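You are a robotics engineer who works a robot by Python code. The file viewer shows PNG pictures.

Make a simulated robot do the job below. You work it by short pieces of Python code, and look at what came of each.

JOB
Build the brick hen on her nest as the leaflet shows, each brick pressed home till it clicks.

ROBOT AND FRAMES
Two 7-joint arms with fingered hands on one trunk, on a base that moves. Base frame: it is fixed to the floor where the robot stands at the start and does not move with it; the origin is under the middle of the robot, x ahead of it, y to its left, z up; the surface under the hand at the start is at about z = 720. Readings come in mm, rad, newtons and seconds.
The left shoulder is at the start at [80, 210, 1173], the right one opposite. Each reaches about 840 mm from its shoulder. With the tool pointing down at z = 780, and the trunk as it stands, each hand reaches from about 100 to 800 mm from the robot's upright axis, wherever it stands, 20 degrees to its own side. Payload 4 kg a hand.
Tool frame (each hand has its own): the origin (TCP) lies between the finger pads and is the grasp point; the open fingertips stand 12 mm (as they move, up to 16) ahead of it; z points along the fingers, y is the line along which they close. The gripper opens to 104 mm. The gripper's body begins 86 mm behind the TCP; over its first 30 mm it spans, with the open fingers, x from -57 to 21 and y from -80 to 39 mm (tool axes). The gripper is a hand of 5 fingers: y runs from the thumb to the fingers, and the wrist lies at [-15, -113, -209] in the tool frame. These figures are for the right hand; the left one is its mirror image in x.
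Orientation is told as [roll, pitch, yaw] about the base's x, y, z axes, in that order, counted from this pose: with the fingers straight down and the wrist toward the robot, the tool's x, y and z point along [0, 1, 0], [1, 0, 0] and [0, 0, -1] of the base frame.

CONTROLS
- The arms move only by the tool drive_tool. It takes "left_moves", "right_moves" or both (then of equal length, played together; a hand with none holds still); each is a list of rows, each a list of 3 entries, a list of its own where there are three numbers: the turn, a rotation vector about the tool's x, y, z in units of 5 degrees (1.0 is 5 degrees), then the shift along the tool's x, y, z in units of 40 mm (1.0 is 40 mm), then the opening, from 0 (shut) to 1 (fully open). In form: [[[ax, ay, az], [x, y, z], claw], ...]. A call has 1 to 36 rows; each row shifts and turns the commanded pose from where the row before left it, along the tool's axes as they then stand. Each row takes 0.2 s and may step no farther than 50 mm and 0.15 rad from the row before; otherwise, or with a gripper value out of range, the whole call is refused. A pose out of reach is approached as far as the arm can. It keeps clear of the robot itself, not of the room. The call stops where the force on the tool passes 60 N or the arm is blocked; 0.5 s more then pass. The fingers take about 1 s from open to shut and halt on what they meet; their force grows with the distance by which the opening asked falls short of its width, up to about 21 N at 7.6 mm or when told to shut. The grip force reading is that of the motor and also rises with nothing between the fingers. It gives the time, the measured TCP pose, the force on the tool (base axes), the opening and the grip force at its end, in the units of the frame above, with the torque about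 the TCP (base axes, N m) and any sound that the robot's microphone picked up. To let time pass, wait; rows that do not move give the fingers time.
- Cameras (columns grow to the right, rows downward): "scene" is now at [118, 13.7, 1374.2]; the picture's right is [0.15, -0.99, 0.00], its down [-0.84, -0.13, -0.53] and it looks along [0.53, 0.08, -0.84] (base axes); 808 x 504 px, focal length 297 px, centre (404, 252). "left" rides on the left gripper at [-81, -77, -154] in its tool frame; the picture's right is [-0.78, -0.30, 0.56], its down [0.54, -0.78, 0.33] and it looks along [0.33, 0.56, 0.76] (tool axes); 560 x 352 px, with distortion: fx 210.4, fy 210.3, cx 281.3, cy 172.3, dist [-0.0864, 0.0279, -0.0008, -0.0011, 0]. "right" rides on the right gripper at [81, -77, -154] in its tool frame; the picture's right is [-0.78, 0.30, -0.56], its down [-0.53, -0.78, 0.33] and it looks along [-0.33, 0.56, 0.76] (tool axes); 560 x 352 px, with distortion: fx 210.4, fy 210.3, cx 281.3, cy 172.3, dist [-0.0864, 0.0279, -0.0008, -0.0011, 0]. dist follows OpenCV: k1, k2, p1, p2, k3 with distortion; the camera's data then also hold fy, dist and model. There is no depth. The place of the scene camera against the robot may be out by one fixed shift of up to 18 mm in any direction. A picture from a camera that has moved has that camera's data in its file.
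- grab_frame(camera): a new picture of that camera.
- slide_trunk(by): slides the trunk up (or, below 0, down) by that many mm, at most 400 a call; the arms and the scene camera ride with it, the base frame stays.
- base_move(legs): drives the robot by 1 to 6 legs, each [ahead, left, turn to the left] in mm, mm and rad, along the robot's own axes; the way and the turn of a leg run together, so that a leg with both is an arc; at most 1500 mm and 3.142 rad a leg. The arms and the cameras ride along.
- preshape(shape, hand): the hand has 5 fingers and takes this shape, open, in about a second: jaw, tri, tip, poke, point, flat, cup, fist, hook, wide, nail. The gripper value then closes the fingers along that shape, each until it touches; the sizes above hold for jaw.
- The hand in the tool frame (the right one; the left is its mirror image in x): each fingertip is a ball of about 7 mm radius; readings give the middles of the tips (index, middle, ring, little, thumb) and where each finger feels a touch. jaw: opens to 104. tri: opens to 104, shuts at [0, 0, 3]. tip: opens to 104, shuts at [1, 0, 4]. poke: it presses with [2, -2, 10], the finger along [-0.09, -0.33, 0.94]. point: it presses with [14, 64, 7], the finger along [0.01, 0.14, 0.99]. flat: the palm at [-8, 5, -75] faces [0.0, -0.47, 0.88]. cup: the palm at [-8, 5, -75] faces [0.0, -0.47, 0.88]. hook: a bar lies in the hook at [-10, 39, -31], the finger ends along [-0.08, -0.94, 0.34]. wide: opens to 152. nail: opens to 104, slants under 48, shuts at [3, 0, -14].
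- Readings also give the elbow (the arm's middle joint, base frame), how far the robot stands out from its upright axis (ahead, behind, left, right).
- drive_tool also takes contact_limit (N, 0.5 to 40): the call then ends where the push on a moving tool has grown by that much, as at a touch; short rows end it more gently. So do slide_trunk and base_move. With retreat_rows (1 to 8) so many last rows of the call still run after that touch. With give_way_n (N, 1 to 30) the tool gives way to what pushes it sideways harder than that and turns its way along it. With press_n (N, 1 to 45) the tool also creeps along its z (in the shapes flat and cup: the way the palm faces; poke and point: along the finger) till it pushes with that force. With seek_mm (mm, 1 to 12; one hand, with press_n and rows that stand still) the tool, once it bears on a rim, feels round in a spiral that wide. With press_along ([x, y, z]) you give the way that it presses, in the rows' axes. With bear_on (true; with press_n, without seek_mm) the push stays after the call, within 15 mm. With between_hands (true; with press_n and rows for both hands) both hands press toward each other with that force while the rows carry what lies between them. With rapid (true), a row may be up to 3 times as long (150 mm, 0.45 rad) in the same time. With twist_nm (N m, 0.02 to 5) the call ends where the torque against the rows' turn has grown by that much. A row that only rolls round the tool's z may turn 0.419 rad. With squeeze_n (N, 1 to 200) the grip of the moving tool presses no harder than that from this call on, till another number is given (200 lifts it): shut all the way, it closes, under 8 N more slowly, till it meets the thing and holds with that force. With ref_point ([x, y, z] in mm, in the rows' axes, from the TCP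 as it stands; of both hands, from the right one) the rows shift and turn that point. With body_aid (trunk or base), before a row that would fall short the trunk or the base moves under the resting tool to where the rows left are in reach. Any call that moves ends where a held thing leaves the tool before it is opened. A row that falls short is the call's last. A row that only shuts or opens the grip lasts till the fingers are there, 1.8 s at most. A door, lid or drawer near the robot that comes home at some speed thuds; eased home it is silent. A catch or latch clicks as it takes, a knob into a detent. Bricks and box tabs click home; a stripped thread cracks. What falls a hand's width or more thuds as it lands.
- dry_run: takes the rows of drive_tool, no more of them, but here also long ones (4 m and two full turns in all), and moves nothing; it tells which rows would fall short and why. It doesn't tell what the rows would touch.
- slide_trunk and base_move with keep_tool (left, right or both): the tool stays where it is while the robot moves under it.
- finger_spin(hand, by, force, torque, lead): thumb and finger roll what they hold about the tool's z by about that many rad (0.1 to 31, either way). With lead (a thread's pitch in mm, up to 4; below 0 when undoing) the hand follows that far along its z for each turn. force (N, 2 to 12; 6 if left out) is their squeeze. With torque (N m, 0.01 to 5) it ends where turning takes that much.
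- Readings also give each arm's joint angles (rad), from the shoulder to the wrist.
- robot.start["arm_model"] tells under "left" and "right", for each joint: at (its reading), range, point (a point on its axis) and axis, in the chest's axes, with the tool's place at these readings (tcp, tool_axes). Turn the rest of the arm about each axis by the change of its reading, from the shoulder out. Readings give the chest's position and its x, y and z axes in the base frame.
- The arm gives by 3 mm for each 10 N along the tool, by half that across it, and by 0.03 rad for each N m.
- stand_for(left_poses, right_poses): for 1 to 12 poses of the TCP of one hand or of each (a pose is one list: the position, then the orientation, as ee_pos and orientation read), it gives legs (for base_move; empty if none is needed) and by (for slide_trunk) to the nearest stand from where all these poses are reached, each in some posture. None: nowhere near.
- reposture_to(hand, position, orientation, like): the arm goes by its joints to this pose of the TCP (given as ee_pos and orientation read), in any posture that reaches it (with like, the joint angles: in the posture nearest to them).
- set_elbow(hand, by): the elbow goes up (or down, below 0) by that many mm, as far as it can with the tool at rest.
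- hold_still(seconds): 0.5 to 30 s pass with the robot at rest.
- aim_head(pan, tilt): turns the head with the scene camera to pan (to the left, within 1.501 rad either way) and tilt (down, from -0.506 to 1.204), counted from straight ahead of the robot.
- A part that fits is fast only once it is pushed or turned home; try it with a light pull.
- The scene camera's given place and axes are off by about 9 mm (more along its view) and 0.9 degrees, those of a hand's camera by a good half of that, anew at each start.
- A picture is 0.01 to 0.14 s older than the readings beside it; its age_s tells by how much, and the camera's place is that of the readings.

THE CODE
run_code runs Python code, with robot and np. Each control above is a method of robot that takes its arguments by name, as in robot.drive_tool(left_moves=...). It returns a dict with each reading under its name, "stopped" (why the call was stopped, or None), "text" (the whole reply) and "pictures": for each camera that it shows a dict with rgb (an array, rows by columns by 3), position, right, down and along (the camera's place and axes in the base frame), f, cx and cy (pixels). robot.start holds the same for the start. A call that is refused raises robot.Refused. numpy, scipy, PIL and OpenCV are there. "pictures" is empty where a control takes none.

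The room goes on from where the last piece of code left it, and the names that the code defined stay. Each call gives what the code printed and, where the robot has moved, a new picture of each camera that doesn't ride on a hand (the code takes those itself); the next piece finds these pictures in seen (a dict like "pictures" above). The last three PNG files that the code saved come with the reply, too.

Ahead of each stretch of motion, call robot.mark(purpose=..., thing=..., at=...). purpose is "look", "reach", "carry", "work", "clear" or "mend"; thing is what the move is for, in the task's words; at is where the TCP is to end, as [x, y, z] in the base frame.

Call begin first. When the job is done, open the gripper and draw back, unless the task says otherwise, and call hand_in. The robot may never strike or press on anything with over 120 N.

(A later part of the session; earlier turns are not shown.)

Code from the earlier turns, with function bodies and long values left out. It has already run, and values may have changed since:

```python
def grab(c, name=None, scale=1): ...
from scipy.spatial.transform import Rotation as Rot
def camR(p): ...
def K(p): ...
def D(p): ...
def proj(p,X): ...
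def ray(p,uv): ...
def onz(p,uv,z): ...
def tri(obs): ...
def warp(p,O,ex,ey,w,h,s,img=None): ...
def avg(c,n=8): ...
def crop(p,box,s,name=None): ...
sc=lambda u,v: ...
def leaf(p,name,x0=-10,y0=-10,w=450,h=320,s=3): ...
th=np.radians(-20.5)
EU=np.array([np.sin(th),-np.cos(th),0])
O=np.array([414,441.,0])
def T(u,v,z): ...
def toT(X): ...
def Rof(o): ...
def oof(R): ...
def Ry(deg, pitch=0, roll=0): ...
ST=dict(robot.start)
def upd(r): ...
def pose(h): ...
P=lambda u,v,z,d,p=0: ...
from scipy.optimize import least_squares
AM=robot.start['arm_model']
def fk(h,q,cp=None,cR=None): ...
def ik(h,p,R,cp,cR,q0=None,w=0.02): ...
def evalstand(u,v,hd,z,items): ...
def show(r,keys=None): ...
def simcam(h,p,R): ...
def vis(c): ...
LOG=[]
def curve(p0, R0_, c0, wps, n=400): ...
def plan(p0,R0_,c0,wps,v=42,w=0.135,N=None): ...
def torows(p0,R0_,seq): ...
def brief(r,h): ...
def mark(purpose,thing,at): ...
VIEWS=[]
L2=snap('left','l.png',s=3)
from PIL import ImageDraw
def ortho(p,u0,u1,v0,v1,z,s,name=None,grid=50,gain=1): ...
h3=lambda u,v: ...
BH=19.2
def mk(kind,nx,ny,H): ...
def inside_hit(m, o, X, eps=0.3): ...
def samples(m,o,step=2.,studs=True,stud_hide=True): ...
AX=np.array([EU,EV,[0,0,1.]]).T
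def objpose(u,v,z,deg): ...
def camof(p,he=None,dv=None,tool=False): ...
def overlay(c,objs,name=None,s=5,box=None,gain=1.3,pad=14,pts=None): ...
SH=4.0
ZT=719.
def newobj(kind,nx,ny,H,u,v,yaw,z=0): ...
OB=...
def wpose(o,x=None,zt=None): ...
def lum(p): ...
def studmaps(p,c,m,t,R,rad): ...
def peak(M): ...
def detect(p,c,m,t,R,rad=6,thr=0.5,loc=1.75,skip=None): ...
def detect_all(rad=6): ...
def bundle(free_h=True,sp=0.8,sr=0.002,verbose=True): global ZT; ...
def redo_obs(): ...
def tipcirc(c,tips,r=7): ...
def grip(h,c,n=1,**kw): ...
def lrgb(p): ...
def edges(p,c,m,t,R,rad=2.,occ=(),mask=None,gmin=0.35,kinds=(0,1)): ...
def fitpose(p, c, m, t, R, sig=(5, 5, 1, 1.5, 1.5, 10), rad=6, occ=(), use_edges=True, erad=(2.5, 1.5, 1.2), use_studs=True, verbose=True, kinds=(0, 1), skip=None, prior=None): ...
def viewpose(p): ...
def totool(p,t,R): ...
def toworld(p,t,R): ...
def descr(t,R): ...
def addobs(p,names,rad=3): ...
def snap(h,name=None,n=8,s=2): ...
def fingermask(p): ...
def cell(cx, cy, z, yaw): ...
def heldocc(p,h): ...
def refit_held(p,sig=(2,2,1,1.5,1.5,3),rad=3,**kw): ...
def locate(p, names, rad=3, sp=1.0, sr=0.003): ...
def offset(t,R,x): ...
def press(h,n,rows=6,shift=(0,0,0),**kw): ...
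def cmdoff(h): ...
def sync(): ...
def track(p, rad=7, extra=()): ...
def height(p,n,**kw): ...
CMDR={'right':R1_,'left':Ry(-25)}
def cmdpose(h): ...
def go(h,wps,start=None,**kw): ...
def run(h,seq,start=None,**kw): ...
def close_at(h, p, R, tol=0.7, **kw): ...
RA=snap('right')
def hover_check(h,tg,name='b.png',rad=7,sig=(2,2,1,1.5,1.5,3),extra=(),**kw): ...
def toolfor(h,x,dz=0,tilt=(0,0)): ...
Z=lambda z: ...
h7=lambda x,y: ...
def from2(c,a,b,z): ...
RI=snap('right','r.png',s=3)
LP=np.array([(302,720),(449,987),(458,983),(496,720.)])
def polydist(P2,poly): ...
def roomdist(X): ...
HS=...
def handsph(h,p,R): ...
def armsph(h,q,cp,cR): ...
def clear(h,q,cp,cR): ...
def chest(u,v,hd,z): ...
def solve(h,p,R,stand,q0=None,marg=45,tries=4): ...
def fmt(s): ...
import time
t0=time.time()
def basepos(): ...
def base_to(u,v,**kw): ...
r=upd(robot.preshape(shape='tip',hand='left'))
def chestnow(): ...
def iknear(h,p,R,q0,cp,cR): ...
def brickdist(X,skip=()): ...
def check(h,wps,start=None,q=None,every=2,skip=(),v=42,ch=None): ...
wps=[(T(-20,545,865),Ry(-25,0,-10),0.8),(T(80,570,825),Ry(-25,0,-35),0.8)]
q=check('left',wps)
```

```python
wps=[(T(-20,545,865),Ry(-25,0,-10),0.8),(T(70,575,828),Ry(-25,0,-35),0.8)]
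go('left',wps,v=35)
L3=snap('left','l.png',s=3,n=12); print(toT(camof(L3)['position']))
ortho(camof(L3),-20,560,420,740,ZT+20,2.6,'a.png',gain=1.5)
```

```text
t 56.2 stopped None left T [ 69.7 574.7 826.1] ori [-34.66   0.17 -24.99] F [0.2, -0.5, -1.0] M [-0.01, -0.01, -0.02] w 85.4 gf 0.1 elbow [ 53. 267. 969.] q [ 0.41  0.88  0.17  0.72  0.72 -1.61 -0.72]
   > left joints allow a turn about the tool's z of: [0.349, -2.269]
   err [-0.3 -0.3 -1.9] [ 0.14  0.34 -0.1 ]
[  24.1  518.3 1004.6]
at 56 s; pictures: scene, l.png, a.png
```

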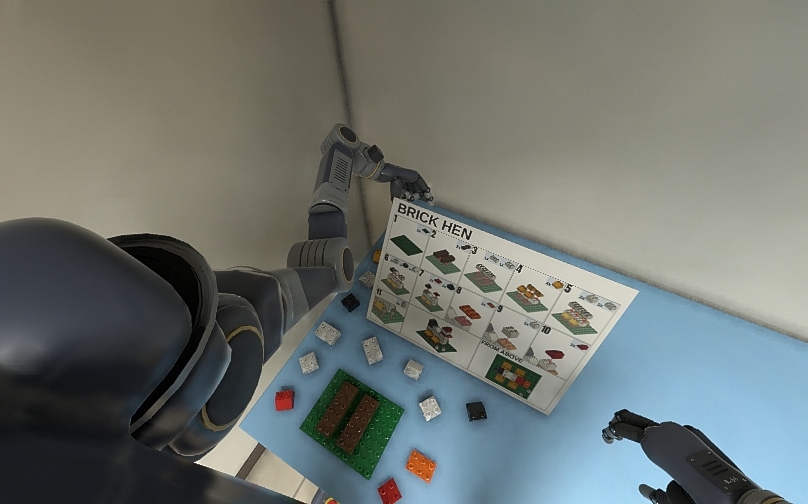

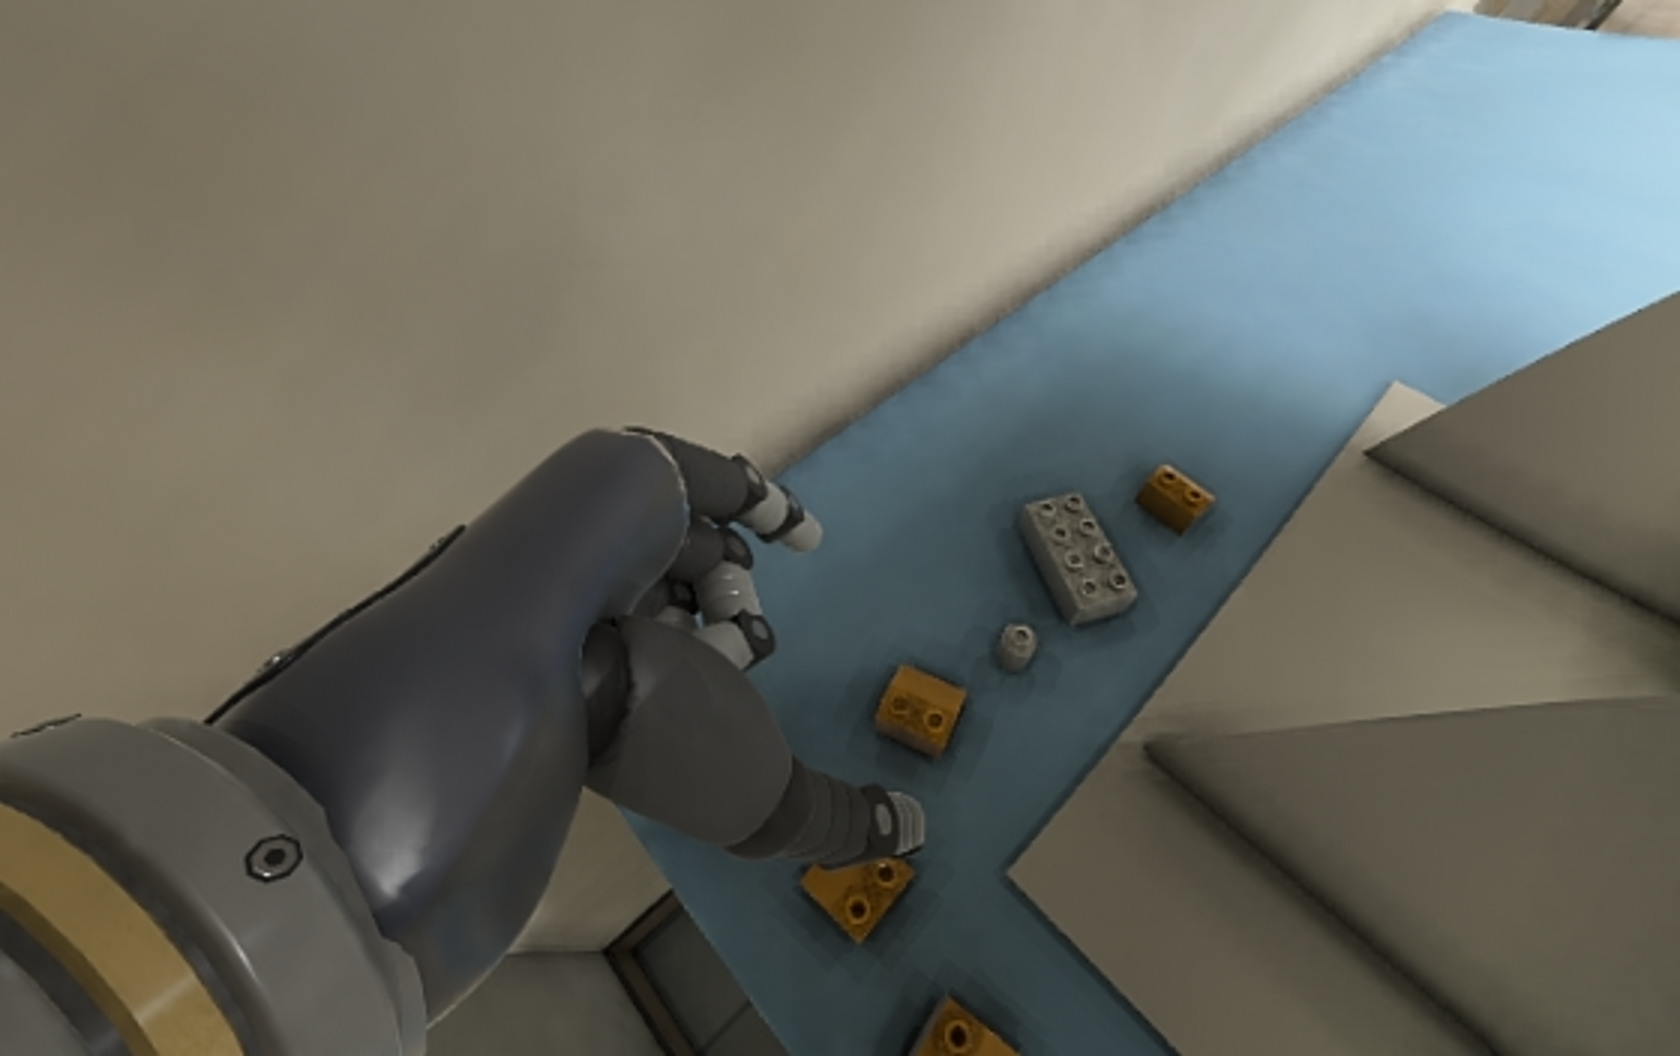

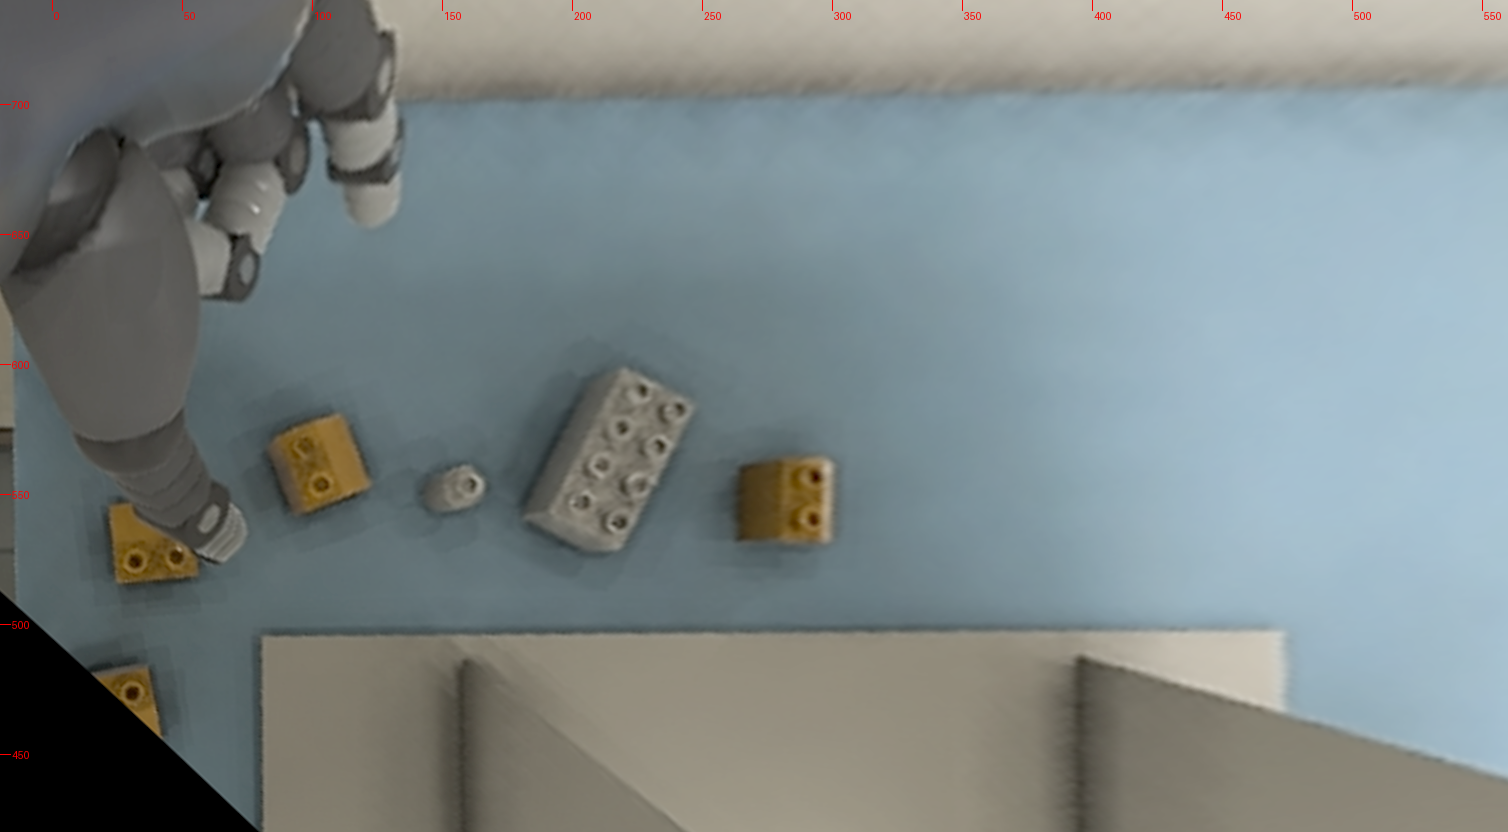

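```python
OB['y4']=newobj('slope',2,2,BH,281,548,181); OB['w24']['x']=np.array([218.5,564,0,62.])
OB['y3']['x']=np.array([106,563,0,21.]); OB['y2']['x']=np.array([38.5,533,0,95.7]); OB['y1']['x']=np.array([23.5,464,0,-81.3])
# older views saw bricks and the plate where they no longer are: keep them under old names
for k,p in enumerate(VIEWS):
    if p.get('obs') and k>7: p['obs']={}
OLD={'plate':('plate0',[171.1,112.4,0,.2]),'brA':('brA0',[424.2,99,0,-19.6]),'brB':('brB0',[513.9,225.1,0,69.8])}
for n,(n0,x) in OLD.items():
    OB[n0]=dict(m=OB[n]['m'],x=np.array(x,float),held=True)
    for p in VIEWS:
        if n in p.get('obs',{}): p['obs'][n0]=p['obs'].pop(n)
addobs(L3,['w24','y4','y3','y2','egg2','y1'],rad=4); addobs(L2,['blk','w22c','y1','y2','y3','egg2'],rad=3); addobs(RI,['w22d','egg1','w22a','orange','redp'],rad=3)
addobs(RA,['w22d','w22a','orange'],rad=3)
import copy; keep=copy.deepcopy({n:OB[n]['x'] for n in ('egg1','egg2')})
def bundle2():
    global _inv
    inv=np.linalg.inv; np.linalg.inv=np.linalg.pinv
    try: bundle(free_h=False,sp=0.6)
    finally: np.linalg.inv=inv
bundle2()
for n in keep: OB[n]['x'][3]=0
c=camof(L3)
def onu(c,uv,u):
    d=ray(c,uv); o=c['position']; s=(u-(o-O)@EU)/(d@EU); return toT(o+d*s[:,None])
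g=toT(onz(c,[h3(1145,745),h3(1367,452),h3(1500,1056)],ZT+2)); print(g)
print(onu(c,[h3(1145,745),h3(1400,715),h3(1678,697)],g[0,0]),onu(c,[h3(1367,452),h3(1678,292)],g[1,0]))
overlay(c,[(OB[n]['m'],wpose(OB[n])) for n in ['w24','y4','y3','y2','egg2']],'b.png',s=7,gain=1.6)
```

```text
{'w24': 8, 'y4': 2, 'y3': 2, 'y2': 0, 'egg2': 1, 'y1': 0}
{'blk': 4, 'w22c': 4, 'y1': 2, 'y2': 2, 'y3': 2, 'egg2': 1}
{'w22d': 4, 'egg1': 1, 'w22a': 1, 'orange': 6, 'redp': 4}
{'w22d': 4, 'w22a': 4, 'orange': 6}
code16:83: RuntimeWarning: invalid value encountered in sqrt
  sd=np.sqrt(np.diag(np.linalg.inv(s.jac.T@s.jac)))
left [-5.8   6.08 -4.57] [-0.36  0.15 -0.05] sd [0.88 0.92 1.51] [0.12 0.13 0.12]
right [1.02 3.43 0.74] [ 0.3   0.52 -0.21] sd [0.45 0.47 1.51] [0.08 0.08 0.08]
ZT 722.31 sd 1.50 dz plate/thin [-0. -0.] [0. 0.]
0 left 107 med 0.13 [ 0.4  0.1 -0. ] [-0.02 -0.07 -0.03]
1 right 69 med 0.09 [ 0.7 -0.2 -0.1] [-0.13  0.   -0.02]
2 left 110 med 0.08 [-0.2  0.2  0.2] [0.   0.05 0.08]
3 right 28 med 0.07 [-0.2 -0.  -0.1] [ 0.01  0.04 -0.04]
4 left 15 med 0.06 [ 0.1 -0.1 -0.1] [-0.   -0.01 -0.02]
5 right 42 med 0.07 [-0.1  0.2 -0.6] [ 0.   -0.07  0.06]
6 right 20 med 0.08 [-0.1 -0.1 -0.6] [ 0.03 -0.03  0.06]
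7 right 45 med 0.07 [-0.6 -0.2  0.7] [ 0.03 -0.03 -0.08]
13 right 14 med 0.11 [ 0.5 -0.2  0.4] [-0.02  0.07 -0.  ]
21 right 16 med 0.10 [-0.3  0.3  0.2] [0.05 0.   0.03]
22 left 13 med 0.03 [-0.1  0.1 -0.1] [ 0.    0.02 -0.  ]
{'blk': [32.0, 315.1, 0.0, -18.8], 'brA0': [424.1, 98.9, 0.0, -19.6], 'brB0': [513.9, 225.1, 0.0, 69.8], 'bsl': [380.0, 242.2, 0.0, 125.5], 'egg1': [525.9, 39.3, 0.0, 9149.7], 'egg2': [157.2, 553.6, 0.0, 11555.0], 'orange': [326.3, 112.7, 0.0, 1.5], 'plate0': [171.0, 112.3, 0.0, 0.2], 'redp': [296.7, 52.9, 0.0, -30.3], 'rsl': [41.3, 74.6, 0.0, -53.6], 'w22a': [299.8, 202.3, 0.0, -34.2], 'w22b': [36.8, 153.4, 0.0, -29.7], 'w22c': [34.7, 390.3, 0.0, -11.2], 'w22d': [519.4, 98.6, 0.0, -5.5], 'w23a': [140.2, 243.0, 0.0, -39.1], 'w23b': [31.5, 225.8, 0.0, -1.9], 'w24': [218.5, 564.7, 0.0, 62.6], 'wsl': [237.4, 252.3, 0.0, 90.6], 'y1': [24.0, 464.0, 0.0, -73.9], 'y2': [37.6, 533.3, 0.0, 96.2], 'y3': [105.7, 564.2, 0.0, 21.1], 'y4': [280.1, 549.1, 0.0, 178.0]}
[[167.2 484.5 724.3]
 [419.8 484.6 724.3]
 [166.3 337.9 724.3]]
[[167.2 484.5 724.3]
 [167.2 452.9 839.1]
 [167.2 437.5 889.3]] [[419.8 484.6 724.3]
 [419.8 448.3 854.6]]
at 56 s; pictures: b.png
```

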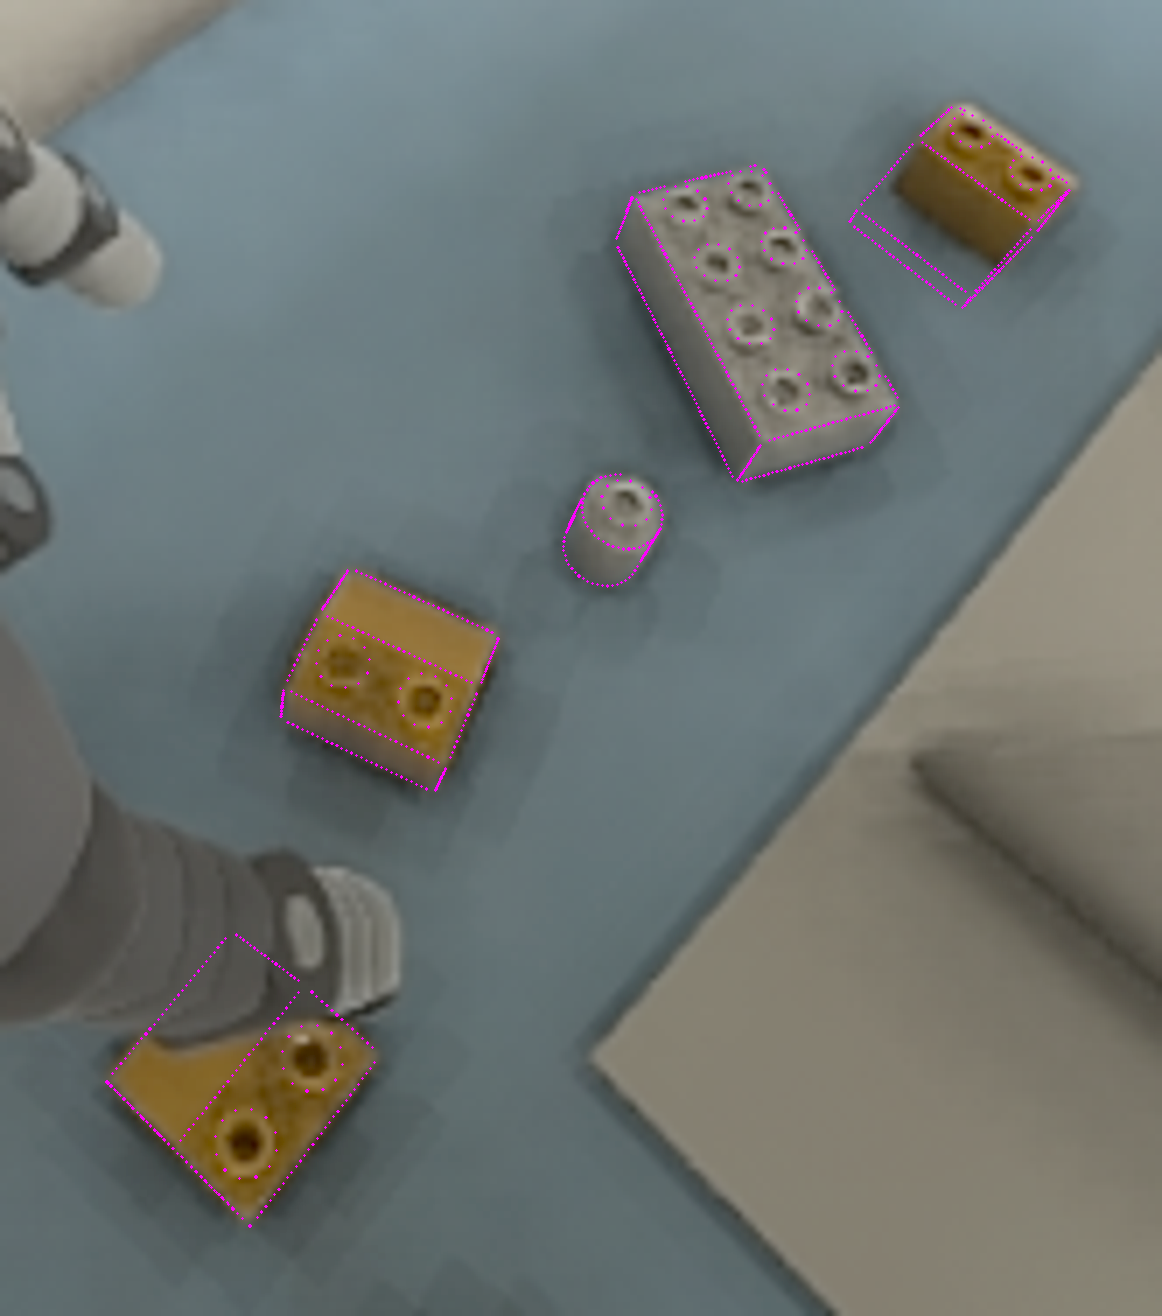

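```python
OB['y4']['x']=np.array([296,549,0,0.])
for n,pp in (('y4',L3),('y1',L2),('y2',L2),('y3',L3),('w24',L3)):
    t,R=fitpose(pp,camof(pp),OB[n]['m'],*wpose(OB[n]),sig=(3,3,.2,.2,.2,8),rad=3); OB[n]['x'][:2]=toT(t)[:2]; OB[n]['x'][3]=np.degrees(Rot.from_matrix(AX.T@R).as_euler('xyz')[2]); print(n,OB[n]['x'])
for p in VIEWS: p.get('obs',{}).pop('y4',None)
BOARD=np.array([(302,720),(449,987),(456,984),(310,720.)]); GUS=np.array([(305,720),(427,938),(430,935),(487,720.)]); SHEET=np.array([(302,715),(302,724),(496,724),(496,715.)])
def prism(Q,poly,u0,u1):
    d2=polydist(Q[:,1:],poly); du=np.maximum(u0-Q[:,0],Q[:,0]-u1)
    return np.where((du>0)&(d2>0),np.hypot(du,d2),np.maximum(du,d2))
def roomdist(X):
    Q=(X-O)@AX
    dl=np.minimum(np.minimum(prism(Q,BOARD,83,507),prism(Q,GUS,165,170)),prism(Q,GUS,417,423))
    return dl,np.minimum(Q[:,0]+218,733-Q[:,1]),Q[:,2]-722
# hand as spheres in the shape tip
HS=np.array([(0,22,3,8),(0,-24,3,9),(0,36,-14,10),(3,50,-35,11),(0,-36,-20,11),(0,-38,-48,15),(5,48,-68,14),(-12,32,-33,10),(-12,8,-38,9),(-27,26,-40,10),(-40,18,-46,10),(-38,-6,-56,9),(-42,36,-72,14),(-15,15,-92,38),(0,-35,-85,24),(-15,-35,-120,42),(-15,-72,-153,43),(-15,-113,-209,52),(81,-77,-154,30),(50,-90,-175,15)],float)
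def roomfree(X,r,n):
    a,b,c=roomdist(X); return a-r,b-r,(c-r)[2:]
def search(h,name,axis_deg,skew=20,tilt=8,n=10,marg=35,standfix=None,skip=(),zg=13.5,seed=0,off=(0,0),trunk=(1080,1460)):
    o=OB[name]['x']; tgt=T(o[0]+off[0],o[1]+off[1],ZT+zg); ax=AX@np.array([-np.sin(np.radians(axis_deg)),np.cos(np.radians(axis_deg)),0]); lat=np.cross(ax,[0,0,1])
    rg=np.array(AM[h]['range']); lo=np.r_[rg[:,0]+.12,340,-400,-70,trunk[0]]; hi=np.r_[rg[:,1]-.12,1000,10,70,trunk[1]]; lo[3]=0.35
    rng=np.random.default_rng(seed); out=[]; nh=len(HS)
    def parts(x):
        st=x[7:] if standfix is None else standfix; cp,cR=chest(*st); X,r,p,R,pts=armsph(h,x[:7],cp,cR); return st,X,r,p,R,pts
    def f(x):
        st,X,r,p,R,pts=parts(x); a,b,c=roomfree(X,r,nh); y=R[:,1]; hd=np.radians(st[2])
        col=st[1]-55*np.cos(hd)+100*abs(np.sin(hd)); bd,_=brickdist(X[2:nh],(name,)+tuple(skip))
        H=lambda z:np.maximum(0,z)
        return np.r_[(p+R[:,2]*3-tgt)/1.5,H(abs(y[2])-np.sin(np.radians(tilt)))*100,H(np.cos(np.radians(skew))-y@ax)*200,H(marg-a)/8,H(marg-b)/8,H(8-c)/2,H(8-bd+r[2:nh])/2,H(col+45)/3,
                     0.08*(x[:7]-[0,.7,0,1.1,0,-1,0]),0.3*abs(y@lat),(x[7:]-[350,-15,0,1173])/[1000,1000,200,1000]]
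    for k in range(n):
        x0=np.clip(np.r_[rng.normal([0,.8,0,.9,0,-1,0],[.5,.2,1,.3,1,.4,1.2]),350 if h=='left' else rng.uniform(350,750),-20,rng.uniform(-25,35),1180],lo+1e-3,hi-1e-3)
        s=least_squares(f,x0,bounds=(lo,hi),x_scale=[1]*7+[200,200,30,200],max_nfev=45); out.append((s.cost,s.x))
    out.sort(key=lambda a:a[0]); res=[]
    for cst,x in out[:3]:
        st,X,r,p,R,pts=parts(x); a,b,c=roomfree(X,r,nh); RT=AX.T@R
        print('%s cost %.2f stand %s err %.0f hand %.0f(%d) arm %.0f wall %.0f tab %.0f y %s z %s\n     q %s el %s wr %s'%(h,cst,np.round(st),np.linalg.norm(p+R[:,2]*3-tgt),a[:nh].min(),a[:nh].argmin(),a[nh:].min(),b.min(),c.min(),RT[:,1].round(2),RT[:,2].round(2),x[:7].round(2),toT(pts[3]).round(),toT(pts[5]).round()))
        res.append((x,p,R))
    return res
t0=time.time()
print('w24 lengthwise'); sa=search('left','w24',-27.4,skew=10,n=6)
print('w24 across'); sb=search('left','w24',-117.4,skew=15,n=6)
print(time.time()-t0)
```

```text
fit: studs 2 med 0.21 edges 110 med 0.29 d [-0.4 -0.1 -0. ] [ 0.   0.  -0.7] sd [0.33 0.24 0.2 ] [0.2  0.2  1.13]
y4 [295.6        548.9          0.          -0.69983309]
  fit: studs 2 med 0.17 edges 147 med 0.23 d [-0.9 -0.7 -0. ] [ 0.  0. -5.] sd [0.19 0.18 0.2 ] [0.2  0.2  0.78]
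y1 [ 23.1        464.7          0.         -78.89093109]
  fit: studs 2 med 0.06 edges 110 med 0.19 d [ 0.2  0.  -0. ] [ 0.  -0.  -0.9] sd [0.26 0.24 0.2 ] [0.2  0.2  1.06]
y2 [ 37.5        533.4          0.          95.33847538]
  fit: studs 2 med 0.08 edges 114 med 0.14 d [-0.   0.1 -0. ] [ 0.  -0.   0.4] sd [0.16 0.16 0.2 ] [0.2  0.19 0.74]
y3 [105.6        564.3          0.          21.49932584]
  fit: studs 8 med 0.06 edges 183 med 0.29 d [ 0.   0.  -0.1] [-0.  -0.  -0.2] sd [0.17 0.17 0.2 ] [0.19 0.19 0.33]
w24 [218.5        564.7          0.          62.45928909]
w24 lengthwise
left cost 91.86 stand [ 454.  -67.   -3. 1266.] err 3 hand -36(17) arm -28 wall 141 tab 8 y [0.59 0.8  0.14] z [-0.58  0.54 -0.61]
     q [-0.13  0.26  0.22  0.88 -1.76 -0.12  0.73] el [265.  81. 972.] wr [266. 362. 863.]
left cost 91.91 stand [ 480.  -91.    4. 1259.] err 3 hand -36(17) arm -28 wall 142 tab 8 y [0.59 0.8  0.14] z [-0.58  0.54 -0.61]
     q [-0.32  0.47  0.55  0.67 -0.39  0.06 -0.9 ] el [306.  89. 984.] wr [266. 362. 863.]
left cost 91.95 stand [ 411. -118.   10. 1202.] err 3 hand -36(17) arm -28 wall 142 tab 8 y [0.59 0.8  0.14] z [-0.58  0.54 -0.61]
     q [-0.73  0.79  1.29  0.62  2.07 -0.05  2.32] el [316.  93. 987.] wr [266. 362. 863.]
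w24 across
left cost 0.04 stand [ 340.    7.   -2. 1086.] err 0 hand 35(13) arm 35 wall 81 tab 17 y [ 0.83 -0.53  0.14] z [ 0.4   0.41 -0.82]
     q [ 0.79  1.21 -1.71  1.05 -0.8   1.11  0.78] el [-75. 285. 984.] wr [ 45. 549. 902.]
left cost 0.10 stand [ 340.   -7.   -7. 1080.] err 0 hand 33(13) arm 33 wall 101 tab 16 y [ 0.76 -0.64  0.14] z [ 0.46  0.37 -0.8 ]
     q [ 0.85  1.14 -1.54  0.97 -0.94  1.32  0.71] el [-55. 288. 955.] wr [ 41. 568. 899.]
left cost 0.14 stand [ 340.   -9.  -10. 1115.] err 0 hand 33(13) arm 32 wall 91 tab 16 y [ 0.82 -0.56  0.14] z [ 0.42  0.42 -0.8 ]
     q [ 0.96  1.24 -1.9   1.02 -0.6   1.07  0.58] el [ -65.  299. 1024.] wr [ 42. 551. 899.]
13.360415935516357
at 56 s; pictures: none, as the robot has not moved
```

```python
t0=time.time()
sk=('w24','egg2','y3','y2')
print('y4 left 0'); sc_=search('left','y4',0,skew=28,n=5,skip=sk)
print('y4 left 180'); sd_=search('left','y4',180,skew=28,n=5,skip=sk)
print('y4 right 0'); se_=search('right','y4',0,skew=28,n=6,skip=sk)
print('y4 right 180'); sf_=search('right','y4',180,skew=28,n=6,skip=sk)
print(time.time()-t0)
```

```text
y4 left 0
left cost 82.87 stand [ 482.  -72.    8. 1308.] err 2 hand -30(17) arm -23 wall 140 tab 20 y [-0.45  0.88  0.14] z [ 0.24  0.28 -0.93]
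     q [-0.26  0.52  0.19  0.56 -0.47 -0.23  0.89] el [ 283.  110. 1039.] wr [282. 383. 913.]
left cost 97.29 stand [ 485. -113.    5. 1194.] err 2 hand -29(17) arm -21 wall 145 tab 18 y [0.45 0.88 0.15] z [-0.4   0.35 -0.85]
     q [-0.36  0.53  0.31  0.93 -0.29 -0.51 -0.51] el [311.  78. 926.] wr [316. 378. 908.]
left cost 97.72 stand [ 4.11e+02 -7.20e+01 -1.00e+00  1.23e+03] err 2 hand -29(17) arm -21 wall 145 tab 18 y [0.45 0.88 0.15] z [-0.4   0.35 -0.85]
     q [-0.11  0.36 -0.27  1.04 -0.54 -0.59  0.13] el [208. 100. 943.] wr [316. 378. 907.]
y4 left 180
left cost 0.08 stand [ 483.  -44.  -28. 1250.] err 0 hand 90(12) arm 35 wall 49 tab 16 y [-0.19 -0.97 -0.14] z [ 0.15  0.11 -0.98]
     q [ 0.39  1.12  2.04  0.35 -1.98 -1.5   2.67] el [ 384.  397. 1130.] wr [301. 632. 962.]
left cost 0.08 stand [ 419.  -55.  -34. 1255.] err 0 hand 72(12) arm 34 wall 49 tab 16 y [ 0.09 -0.99 -0.14] z [-0.01  0.14 -0.99]
     q [ 0.75  1.1  -1.98  0.35  1.93 -1.48 -2.88] el [ 228.  394. 1128.] wr [303. 633. 962.]
left cost 0.12 stand [ 719.  -45.  -29. 1090.] err 0 hand 35(13) arm 35 wall 81 tab 15 y [-0.45 -0.88  0.14] z [-0.63  0.2  -0.75]
     q [ 0.25  0.95  1.22  0.85  1.21  1.41 -0.61] el [655. 353. 910.] wr [489. 600. 870.]
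y4 right 0
right cost 76.88 stand [ 442.  -21.   17. 1222.] err 0 hand 12(17) arm -35 wall 105 tab 14 y [-0.3   0.95 -0.12] z [-0.43 -0.25 -0.87]
     q [-0.75  0.86  1.55  0.95 -0.22 -0.9  -0.51] el [ 412.  214. 1027.] wr [433. 497. 927.]
right cost 82.93 stand [ 340. -176.   43. 1292.] err 2 hand -30(17) arm -23 wall 140 tab 20 y [0.45 0.88 0.14] z [-0.24  0.28 -0.93]
     q [-0.13  0.54  1.14  0.8  -1.   -0.29  1.01] el [ 316.  106. 1031.] wr [309. 382. 912.]
right cost 83.10 stand [ 340. -202.   31. 1265.] err 2 hand -30(17) arm -23 wall 140 tab 20 y [0.45 0.88 0.14] z [-0.24  0.28 -0.93]
     q [-0.14  0.69  0.89  0.57 -1.25 -0.37  1.3 ] el [ 352.  107. 1026.] wr [309. 382. 912.]
y4 right 180
right cost 0.06 stand [ 519.  -11.   12. 1080.] err 0 hand 37(15) arm 35 wall 106 tab 8 y [-0.44 -0.9  -0.01] z [-0.73  0.37 -0.57]
     q [-0.06  0.88 -0.48  0.67  1.46 -1.29 -2.69] el [659. 325. 876.] wr [494. 576. 871.]
right cost 0.08 stand [ 340.  -64.   38. 1193.] err 0 hand 81(13) arm 35 wall 60 tab 14 y [-0.16 -0.98 -0.14] z [-0.35  0.19 -0.92]
     q [ 0.27  1.37  2.45  0.67 -1.89 -1.44  2.88] el [ 328.  399. 1148.] wr [374. 622. 952.]
right cost 0.10 stand [ 340.  -79.   46. 1223.] err 0 hand 82(6) arm 34 wall 47 tab 15 y [ 0.05 -0.99 -0.14] z [-0.3   0.12 -0.95]
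     q [ 0.46  1.23  2.34  0.42 -1.97 -1.51  2.88] el [ 319.  395. 1136.] wr [340. 635. 957.]
22.28079319000244
at 56 s; pictures: none, as the robot has not moved
```

```python
def bestq(h,p,R,stand,q0,marg=40):
    cp,cR=chest(*stand); rg=np.array(AM[h]['range']); lo,hi=rg[:,0]+.06,rg[:,1]-.06; lo[3]=0.2; nh=len(HS)
    def f(q):
        X,r,a,b,pts=armsph(h,q,cp,cR); d1,d2,d3=roomfree(X,r,nh)
        return np.r_[(a-p)/2,Rot.from_matrix(R.T@b).as_rotvec()*100,np.maximum(0,marg-d1[nh:])/10,np.maximum(0,marg-d2[nh:])/10,0.05*(q-q0)]
    q=least_squares(f,np.clip(q0,lo+1e-3,hi-1e-3),bounds=(lo,hi),max_nfev=50).x
    X,r,a,b,pts=armsph(h,q,cp,cR); d1,d2,d3=roomfree(X,r,nh)
    return q,'err %.0f/%.1f hand %.0f(%d) arm %.0f wall %.0f tab %.0f q %s el %s wr %s'%(np.linalg.norm(a-p),np.degrees(Rot.from_matrix(R.T@b).magnitude()),d1[:nh].min(),d1[:nh].argmin(),d1[nh:].min(),d2.min(),d3.min(),q.round(2),toT(pts[3]).round(),toT(pts[5]).round()),X,r
def gpose(name,yaw,roll=0,pitch=0,zg=13.5,off=(0,0)):
    o=OB[name]['x']; R=Ry(yaw,pitch,roll); a=np.radians(o[3]); d=np.array([[np.cos(a),-np.sin(a)],[np.sin(a),np.cos(a)]])@off
    return T(o[0]+d[0],o[1]+d[1],ZT+o[2]+zg)-R[:,2]*3,R
for trunk in (1173,1090):
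  st=(344,-16,0,trunk); print(st)
  for name,yaw,roll,q0 in [('w24',-27.5,-40,[.8,1.2,-1.5,.9,2,-1.2,-.7]),('w24',-27.5,-50,[.8,1.2,-1.5,.9,2,-1.2,-.7]),('w24',-117.5,30,[.8,1.2,-1.7,1,2.3,-1.1,-2.3]),('w24',-117.5,40,[.8,1.2,-1.7,1,2.3,-1.1,-2.3]),
    ('egg2',-50,-25,[.6,1,-.5,.9,1.2,-1.4,-1]),('y3',21.5,-35,[.6,1,-.5,.9,1.2,-1.4,0]),('y3',21.5,-45,[.6,1,-.5,.9,1.2,-1.4,0]),('y2',-84.7,0,[.6,.8,0,.9,.5,-1.4,-2]),('y1',-79,0,[.6,.8,0,.9,.5,-1.4,-2])]:
    p,R=gpose(name,yaw,roll); q,s,X,r=bestq('left',p,R,st,np.array(q0)); bd,who=brickdist(X[2:len(HS)],(name,)); k=np.argmin(bd-r[2:len(HS)])
    print(' ',name,yaw,roll,s,'brick %.0f(%d %s)'%((bd-r[2:len(HS)])[k],k+2,who[k]))
```

```text
(344, -16, 0, 1173)
  w24 -27.5 -40 err 1/0.2 hand 46(18) arm 21 wall 84 tab 16 q [ 0.57  1.1  -1.86  0.64  2.64 -0.84 -0.81] el [ -28.  281. 1042.] wr [ 34. 532. 888.] brick 14(4 egg2)
  w24 -27.5 -50 err 1/0.3 hand 50(4) arm 23 wall 80 tab 5 q [ 0.46  1.04 -1.81  0.37  2.8  -1.08 -0.88] el [1.000e+00 2.900e+02 1.026e+03] wr [ 13. 541. 862.] brick 9(5 egg2)
  w24 -117.5 30 err 3/0.7 hand 40(13) arm -4 wall 123 tab 19 q [ 0.58  1.15 -1.83  0.81  2.37 -0.96 -2.43] el [ -33.  285. 1057.] wr [ 70. 535. 925.] brick 8(4 egg2)
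  w24 -117.5 40 err 2/0.6 hand 23(15) arm 6 wall 104 tab 17 q [ 0.68  1.13 -1.9   0.9   2.53 -0.83 -2.67] el [ -52.  267. 1052.] wr [ 56. 507. 907.] brick 5(4 egg2)
  egg2 -50 -25 err 0/0.0 hand 42(18) arm 37 wall 89 tab 19 q [ 0.54  1.15 -1.8   0.51  2.41 -1.1  -1.11] el [ -23.  292. 1057.] wr [  4. 560. 922.] brick 8(4 y3)
  y3 21.5 -35 err 1/0.3 hand 11(17) arm 18 wall 54 tab 18 q [ 1.12  0.99 -1.9   1.29  0.77 -0.31  1.2 ] el [-102.  159. 1014.] wr [ 20. 410. 901.] brick 2(10 y2)
  y3 21.5 -45 err 0/0.0 hand 24(18) arm 40 wall 120 tab 10 q [ 1.1   0.42 -1.07  1.22  1.07 -0.65  0.14] el [ 25. 101. 896.] wr [ -2. 400. 875.] brick -4(11 y2)
  y2 -84.7 0 err 0/0.0 hand 87(3) arm 61 wall 90 tab 21 q [ 0.44  0.88 -0.08  0.56  0.67 -1.65 -1.9 ] el [ 39. 261. 967.] wr [-77. 538. 948.] brick 15(2 y3)
  y1 -79 0 err 0/0.0 hand 70(13) arm 98 wall 75 tab 21 q [ 0.7   0.62 -0.34  1.01  0.83 -1.73 -1.73] el [ 26. 182. 919.] wr [-91. 458. 948.] brick 30(9 y2)
(344, -16, 0, 1090)
  w24 -27.5 -40 err 0/0.1 hand 47(18) arm 33 wall 83 tab 16 q [ 0.7   1.24 -1.81  0.92  2.45 -0.82 -0.54] el [-64. 270. 997.] wr [ 34. 532. 888.] brick 14(4 egg2)
  w24 -27.5 -50 err 0/0.0 hand 51(4) arm 40 wall 79 tab 5 q [ 0.65  1.04 -1.42  0.74  2.21 -1.08 -0.52] el [-38. 257. 937.] wr [ 13. 544. 861.] brick 8(5 egg2)
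  w24 -117.5 30 err 2/0.6 hand 41(13) arm 4 wall 96 tab 19 q [ 0.67  1.28 -1.73  1.02  2.25 -1.01 -2.2 ] el [ -60.  278. 1007.] wr [ 71. 536. 925.] brick 9(4 egg2)
  w24 -117.5 40 err 2/0.5 hand 23(15) arm 14 wall 77 tab 17 q [ 0.77  1.27 -1.82  1.13  2.39 -0.85 -2.42] el [ -79.  258. 1006.] wr [ 57. 508. 907.] brick 6(4 egg2)
  egg2 -50 -25 err 0/0.0 hand 42(18) arm 40 wall 89 tab 19 q [ 0.61  1.02 -1.04  0.78  1.58 -1.37 -0.79] el [-24. 260. 926.] wr [  4. 560. 922.] brick 8(4 y3)
  y3 21.5 -35 err 1/0.3 hand 11(17) arm 18 wall 40 tab 18 q [ 1.18  1.05 -1.75  1.51  0.86 -0.54  1.13] el [-116.  146.  946.] wr [ 20. 410. 901.] brick 2(10 y2)
  y3 21.5 -45 err 0/0.0 hand 24(18) arm 40 wall 120 tab 10 q [ 1.12  0.47 -1.04  1.46  0.91 -0.85  0.41] el [ 13. 105. 818.] wr [ -2. 400. 875.] brick -4(11 y2)
  y2 -84.7 0 err 0/0.0 hand 87(3) arm 63 wall 90 tab 21 q [ 0.51  0.91 -0.23  0.79  0.82 -1.82 -1.7 ] el [ 21. 259. 892.] wr [-77. 538. 948.] brick 15(2 y3)
  y1 -79 0 err 0/0.0 hand 70(13) arm 101 wall 75 tab 21 q [ 0.79  0.71 -0.47  1.18  0.98 -1.87 -1.53] el [ -2. 187. 852.] wr [-91. 458. 948.] brick 30(9 y2)
at 56 s; pictures: none, as the robot has not moved
```

```python
cp,cR=chestnow(); qn=np.array(ST['left_joint angles'])
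def qwith(h,p,R,q3,q0,ch=None):
    cp,cR=chestnow() if ch is None else ch; rg=np.array(AM[h]['range'])
    def f(q):
        a,b,_=fk(h,q,cp,cR); return np.r_[(a-p)/2,Rot.from_matrix(R.T@b).as_rotvec()*100,20*(q[2]-q3),0.01*(q-q0)]
    return least_squares(f,np.clip(q0,rg[:,0]+1e-3,rg[:,1]-1e-3),bounds=(rg[:,0],rg[:,1])).x
def jointpath(h,qa,qb,n=8,ch=None):
    cp,cR=chestnow() if ch is None else ch; nh=len(HS)
    for s in np.linspace(0,1,n+1)[1:]:
        X,r,a,b,pts=armsph(h,qa+(qb-qa)*s,cp,cR); d1,d2,d3=roomfree(X,r,nh); bd,who=brickdist(X)
        print('  %.2f'%s,toT(a).round(),'hand %.0f arm %.0f wall %.0f brick %.0f'%(d1[:nh].min(),d1[nh:].min(),d2.min(),(bd-r).min()),'el',toT(pts[3]).round())
pg,Rg=gpose('w24',-27.5,-45)
pa=T(85,575,825); q=qn.copy(); QA={}
for q3 in (-.3,-.8,-1.2,-1.5,-1.8,-2.0,-2.2):
    q=qwith('left',pa,Rg,q3,q+[0,0,0,0,.4,0,0]); QA[q3]=q; print(q3,q.round(2))
for q3 in (-1.5,-1.8):
    print('q3',q3); check('left',[(pg+[0,0,55],Rg,.8),(pg,Rg,.8)],start=(pa,Rg),q=QA[q3],skip=['w24'],v=25)
jointpath('left',qn,QA[-1.8])
S3=avg('scene',2); X,r,_,_,_=armsph('left',qn,cp,cR)
im=crop(S3,(220,90,480,350),5); d=ImageDraw.Draw(im)
for x,rr in zip(X[13:],r[13:]):
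    if (x-S3['position'])@S3['along']>150:
        for a,b in tipcirc(S3,[x],rr): d.ellipse([(a-220)*5-1,(b-90)*5-1,(a-220)*5+2,(b-90)*5+2],fill=(255,0,0))
im.save('s.png')
```

```text
-0.3 [ 0.53  1.   -0.3   0.41  1.22 -1.53 -0.73]
-0.8 [ 0.63  1.05 -0.8   0.41  1.67 -1.44 -0.71]
-1.2 [ 0.68  1.12 -1.2   0.41  2.05 -1.37 -0.74]
-1.5 [ 0.69  1.18 -1.5   0.41  2.36 -1.32 -0.77]
-1.8 [ 0.69  1.24 -1.8   0.41  2.67 -1.28 -0.83]
-2.0 [ 0.67  1.27 -1.98  0.42  2.86 -1.26 -0.86]
-2.2 [ 0.68  1.28 -1.98  0.44  2.86 -1.25 -0.86]
q3 -1.5
1 [120. 573. 816.] err 0 hand 55(18) arm 99 wall 74 tab 88 brick 70(10 blue) q [ 0.71  1.14 -1.52  0.55  2.34 -1.21 -0.71] el [ -58.  260. 1047.]
3 [167. 569. 797.] err 0 hand 42(18) arm 67 wall 78 tab 69 brick 53(10 y3) q [ 0.69  1.09 -1.54  0.65  2.31 -1.09 -0.67] el [ -49.  259. 1034.]
5 [207. 566. 766.] err 0 hand 53(18) arm 34 wall 80 tab 38 brick 26(4 egg2) q [ 0.61  1.03 -1.54  0.63  2.31 -1.   -0.68] el [ -29.  264. 1017.]
7 [217. 566. 738.] err 0 hand 51(4) arm 21 wall 81 tab 10 brick 12(5 egg2) q [ 0.54  0.98 -1.51  0.52  2.34 -1.   -0.76] el [ -10.  269. 1006.]
q3 -1.8
1 [120. 573. 816.] err 0 hand 55(18) arm 101 wall 74 tab 88 brick 70(10 blue) q [ 0.7   1.22 -1.82  0.55  2.66 -1.16 -0.79] el [ -63.  271. 1076.]
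3 [167. 569. 797.] err 0 hand 42(18) arm 68 wall 78 tab 69 brick 53(10 y3) q [ 0.67  1.19 -1.83  0.65  2.65 -1.03 -0.75] el [ -55.  273. 1066.]
5 [207. 566. 766.] err 0 hand 53(18) arm 36 wall 80 tab 38 brick 26(4 egg2) q [ 0.6   1.12 -1.82  0.63  2.65 -0.94 -0.77] el [ -35.  280. 1047.]
7 [217. 566. 738.] err 0 hand 51(4) arm 22 wall 81 tab 10 brick 12(5 egg2) q [ 0.53  1.06 -1.8   0.52  2.67 -0.96 -0.84] el [ -16.  284. 1030.]
  0.12 [100. 588. 849.] hand 56 arm 65 wall 64 brick 91 el [ 36. 270. 975.]
  0.25 [127. 591. 862.] hand 56 arm 62 wall 58 brick 102 el [ 21. 273. 987.]
  0.38 [146. 589. 866.] hand 56 arm 61 wall 57 brick 106 el [  5. 275. 999.]
  0.50 [156. 584. 863.] hand 55 arm 63 wall 61 brick 104 el [ -10.  276. 1013.]
  0.62 [155. 578. 856.] hand 54 arm 69 wall 64 brick 97 el [ -24.  277. 1029.]
  0.75 [143. 574. 846.] hand 55 arm 81 wall 67 brick 88 el [ -38.  277. 1045.]
  0.88 [120. 574. 835.] hand 62 arm 98 wall 70 brick 77 el [ -50.  276. 1062.]
  1.00 [ 85. 575. 825.] hand 79 arm 121 wall 58 brick 70 el [ -60.  275. 1079.]
at 56 s; pictures: s.png
```

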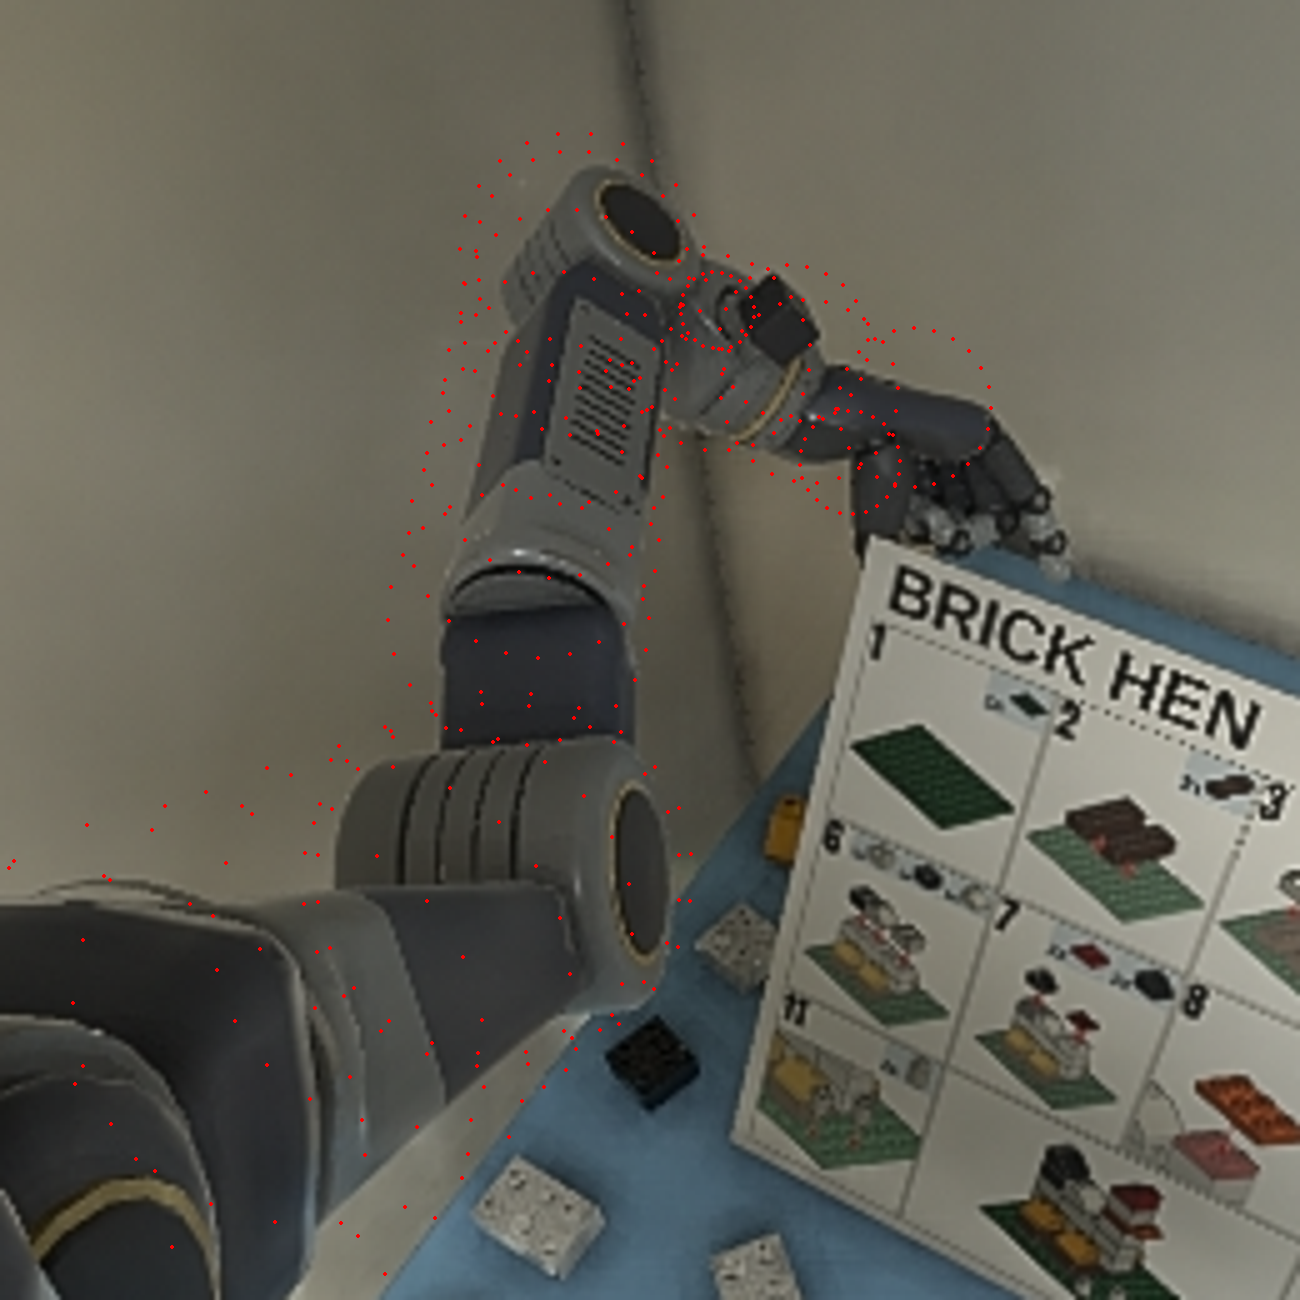

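```python
def repost(h,p,R,like):
    r=upd(robot.reposture_to(hand=h,position=[float(x) for x in p],orientation=[float(x) for x in oof(R)],like=[float(x) for x in like])); CMDR[h]=R; LOG.append(r['text']); brief(r,h); return r
repost('left',pa,Rg,QA[-1.5])
pv=pg+AX@[-8,0,42]
q=check('left',[(pv+AX@[-30,0,20],Rg,.85),(pv,Rg,.85)],skip=['w24'],v=25)
```

```text
t 59.9 stopped None left T [ 85.9 574.8 823.8] ori [-45.03  -0.11 -27.57] F [-0.3, 0.3, 0.5] M [0.0, 0.01, 0.01] w 85.4 gf 0.1 elbow [ -52.  260. 1044.] q [ 0.7   1.14 -1.36  0.44  2.21 -1.33 -0.75]
1 [118. 572. 815.] err 0 hand 55(18) arm 98 wall 75 tab 87 brick 69(10 blue) q [ 0.71  1.1  -1.38  0.54  2.19 -1.24 -0.69] el [ -53.  256. 1034.]
3 [163. 568. 801.] err 0 hand 40(18) arm 69 wall 79 tab 73 brick 56(10 y3) q [ 0.7   1.05 -1.41  0.66  2.16 -1.13 -0.63] el [ -47.  252. 1021.]
5 [202. 566. 784.] err 0 hand 43(18) arm 39 wall 81 tab 56 brick 43(4 egg2) q [ 0.65  1.01 -1.42  0.7   2.14 -1.04 -0.6 ] el [ -34.  254. 1010.]
6 [209. 566. 780.] err 0 hand 45(18) arm 34 wall 81 tab 52 brick 40(4 egg2) q [ 0.64  1.   -1.42  0.7   2.14 -1.03 -0.6 ] el [ -31.  256. 1008.]
at 60 s; pictures: scene
```

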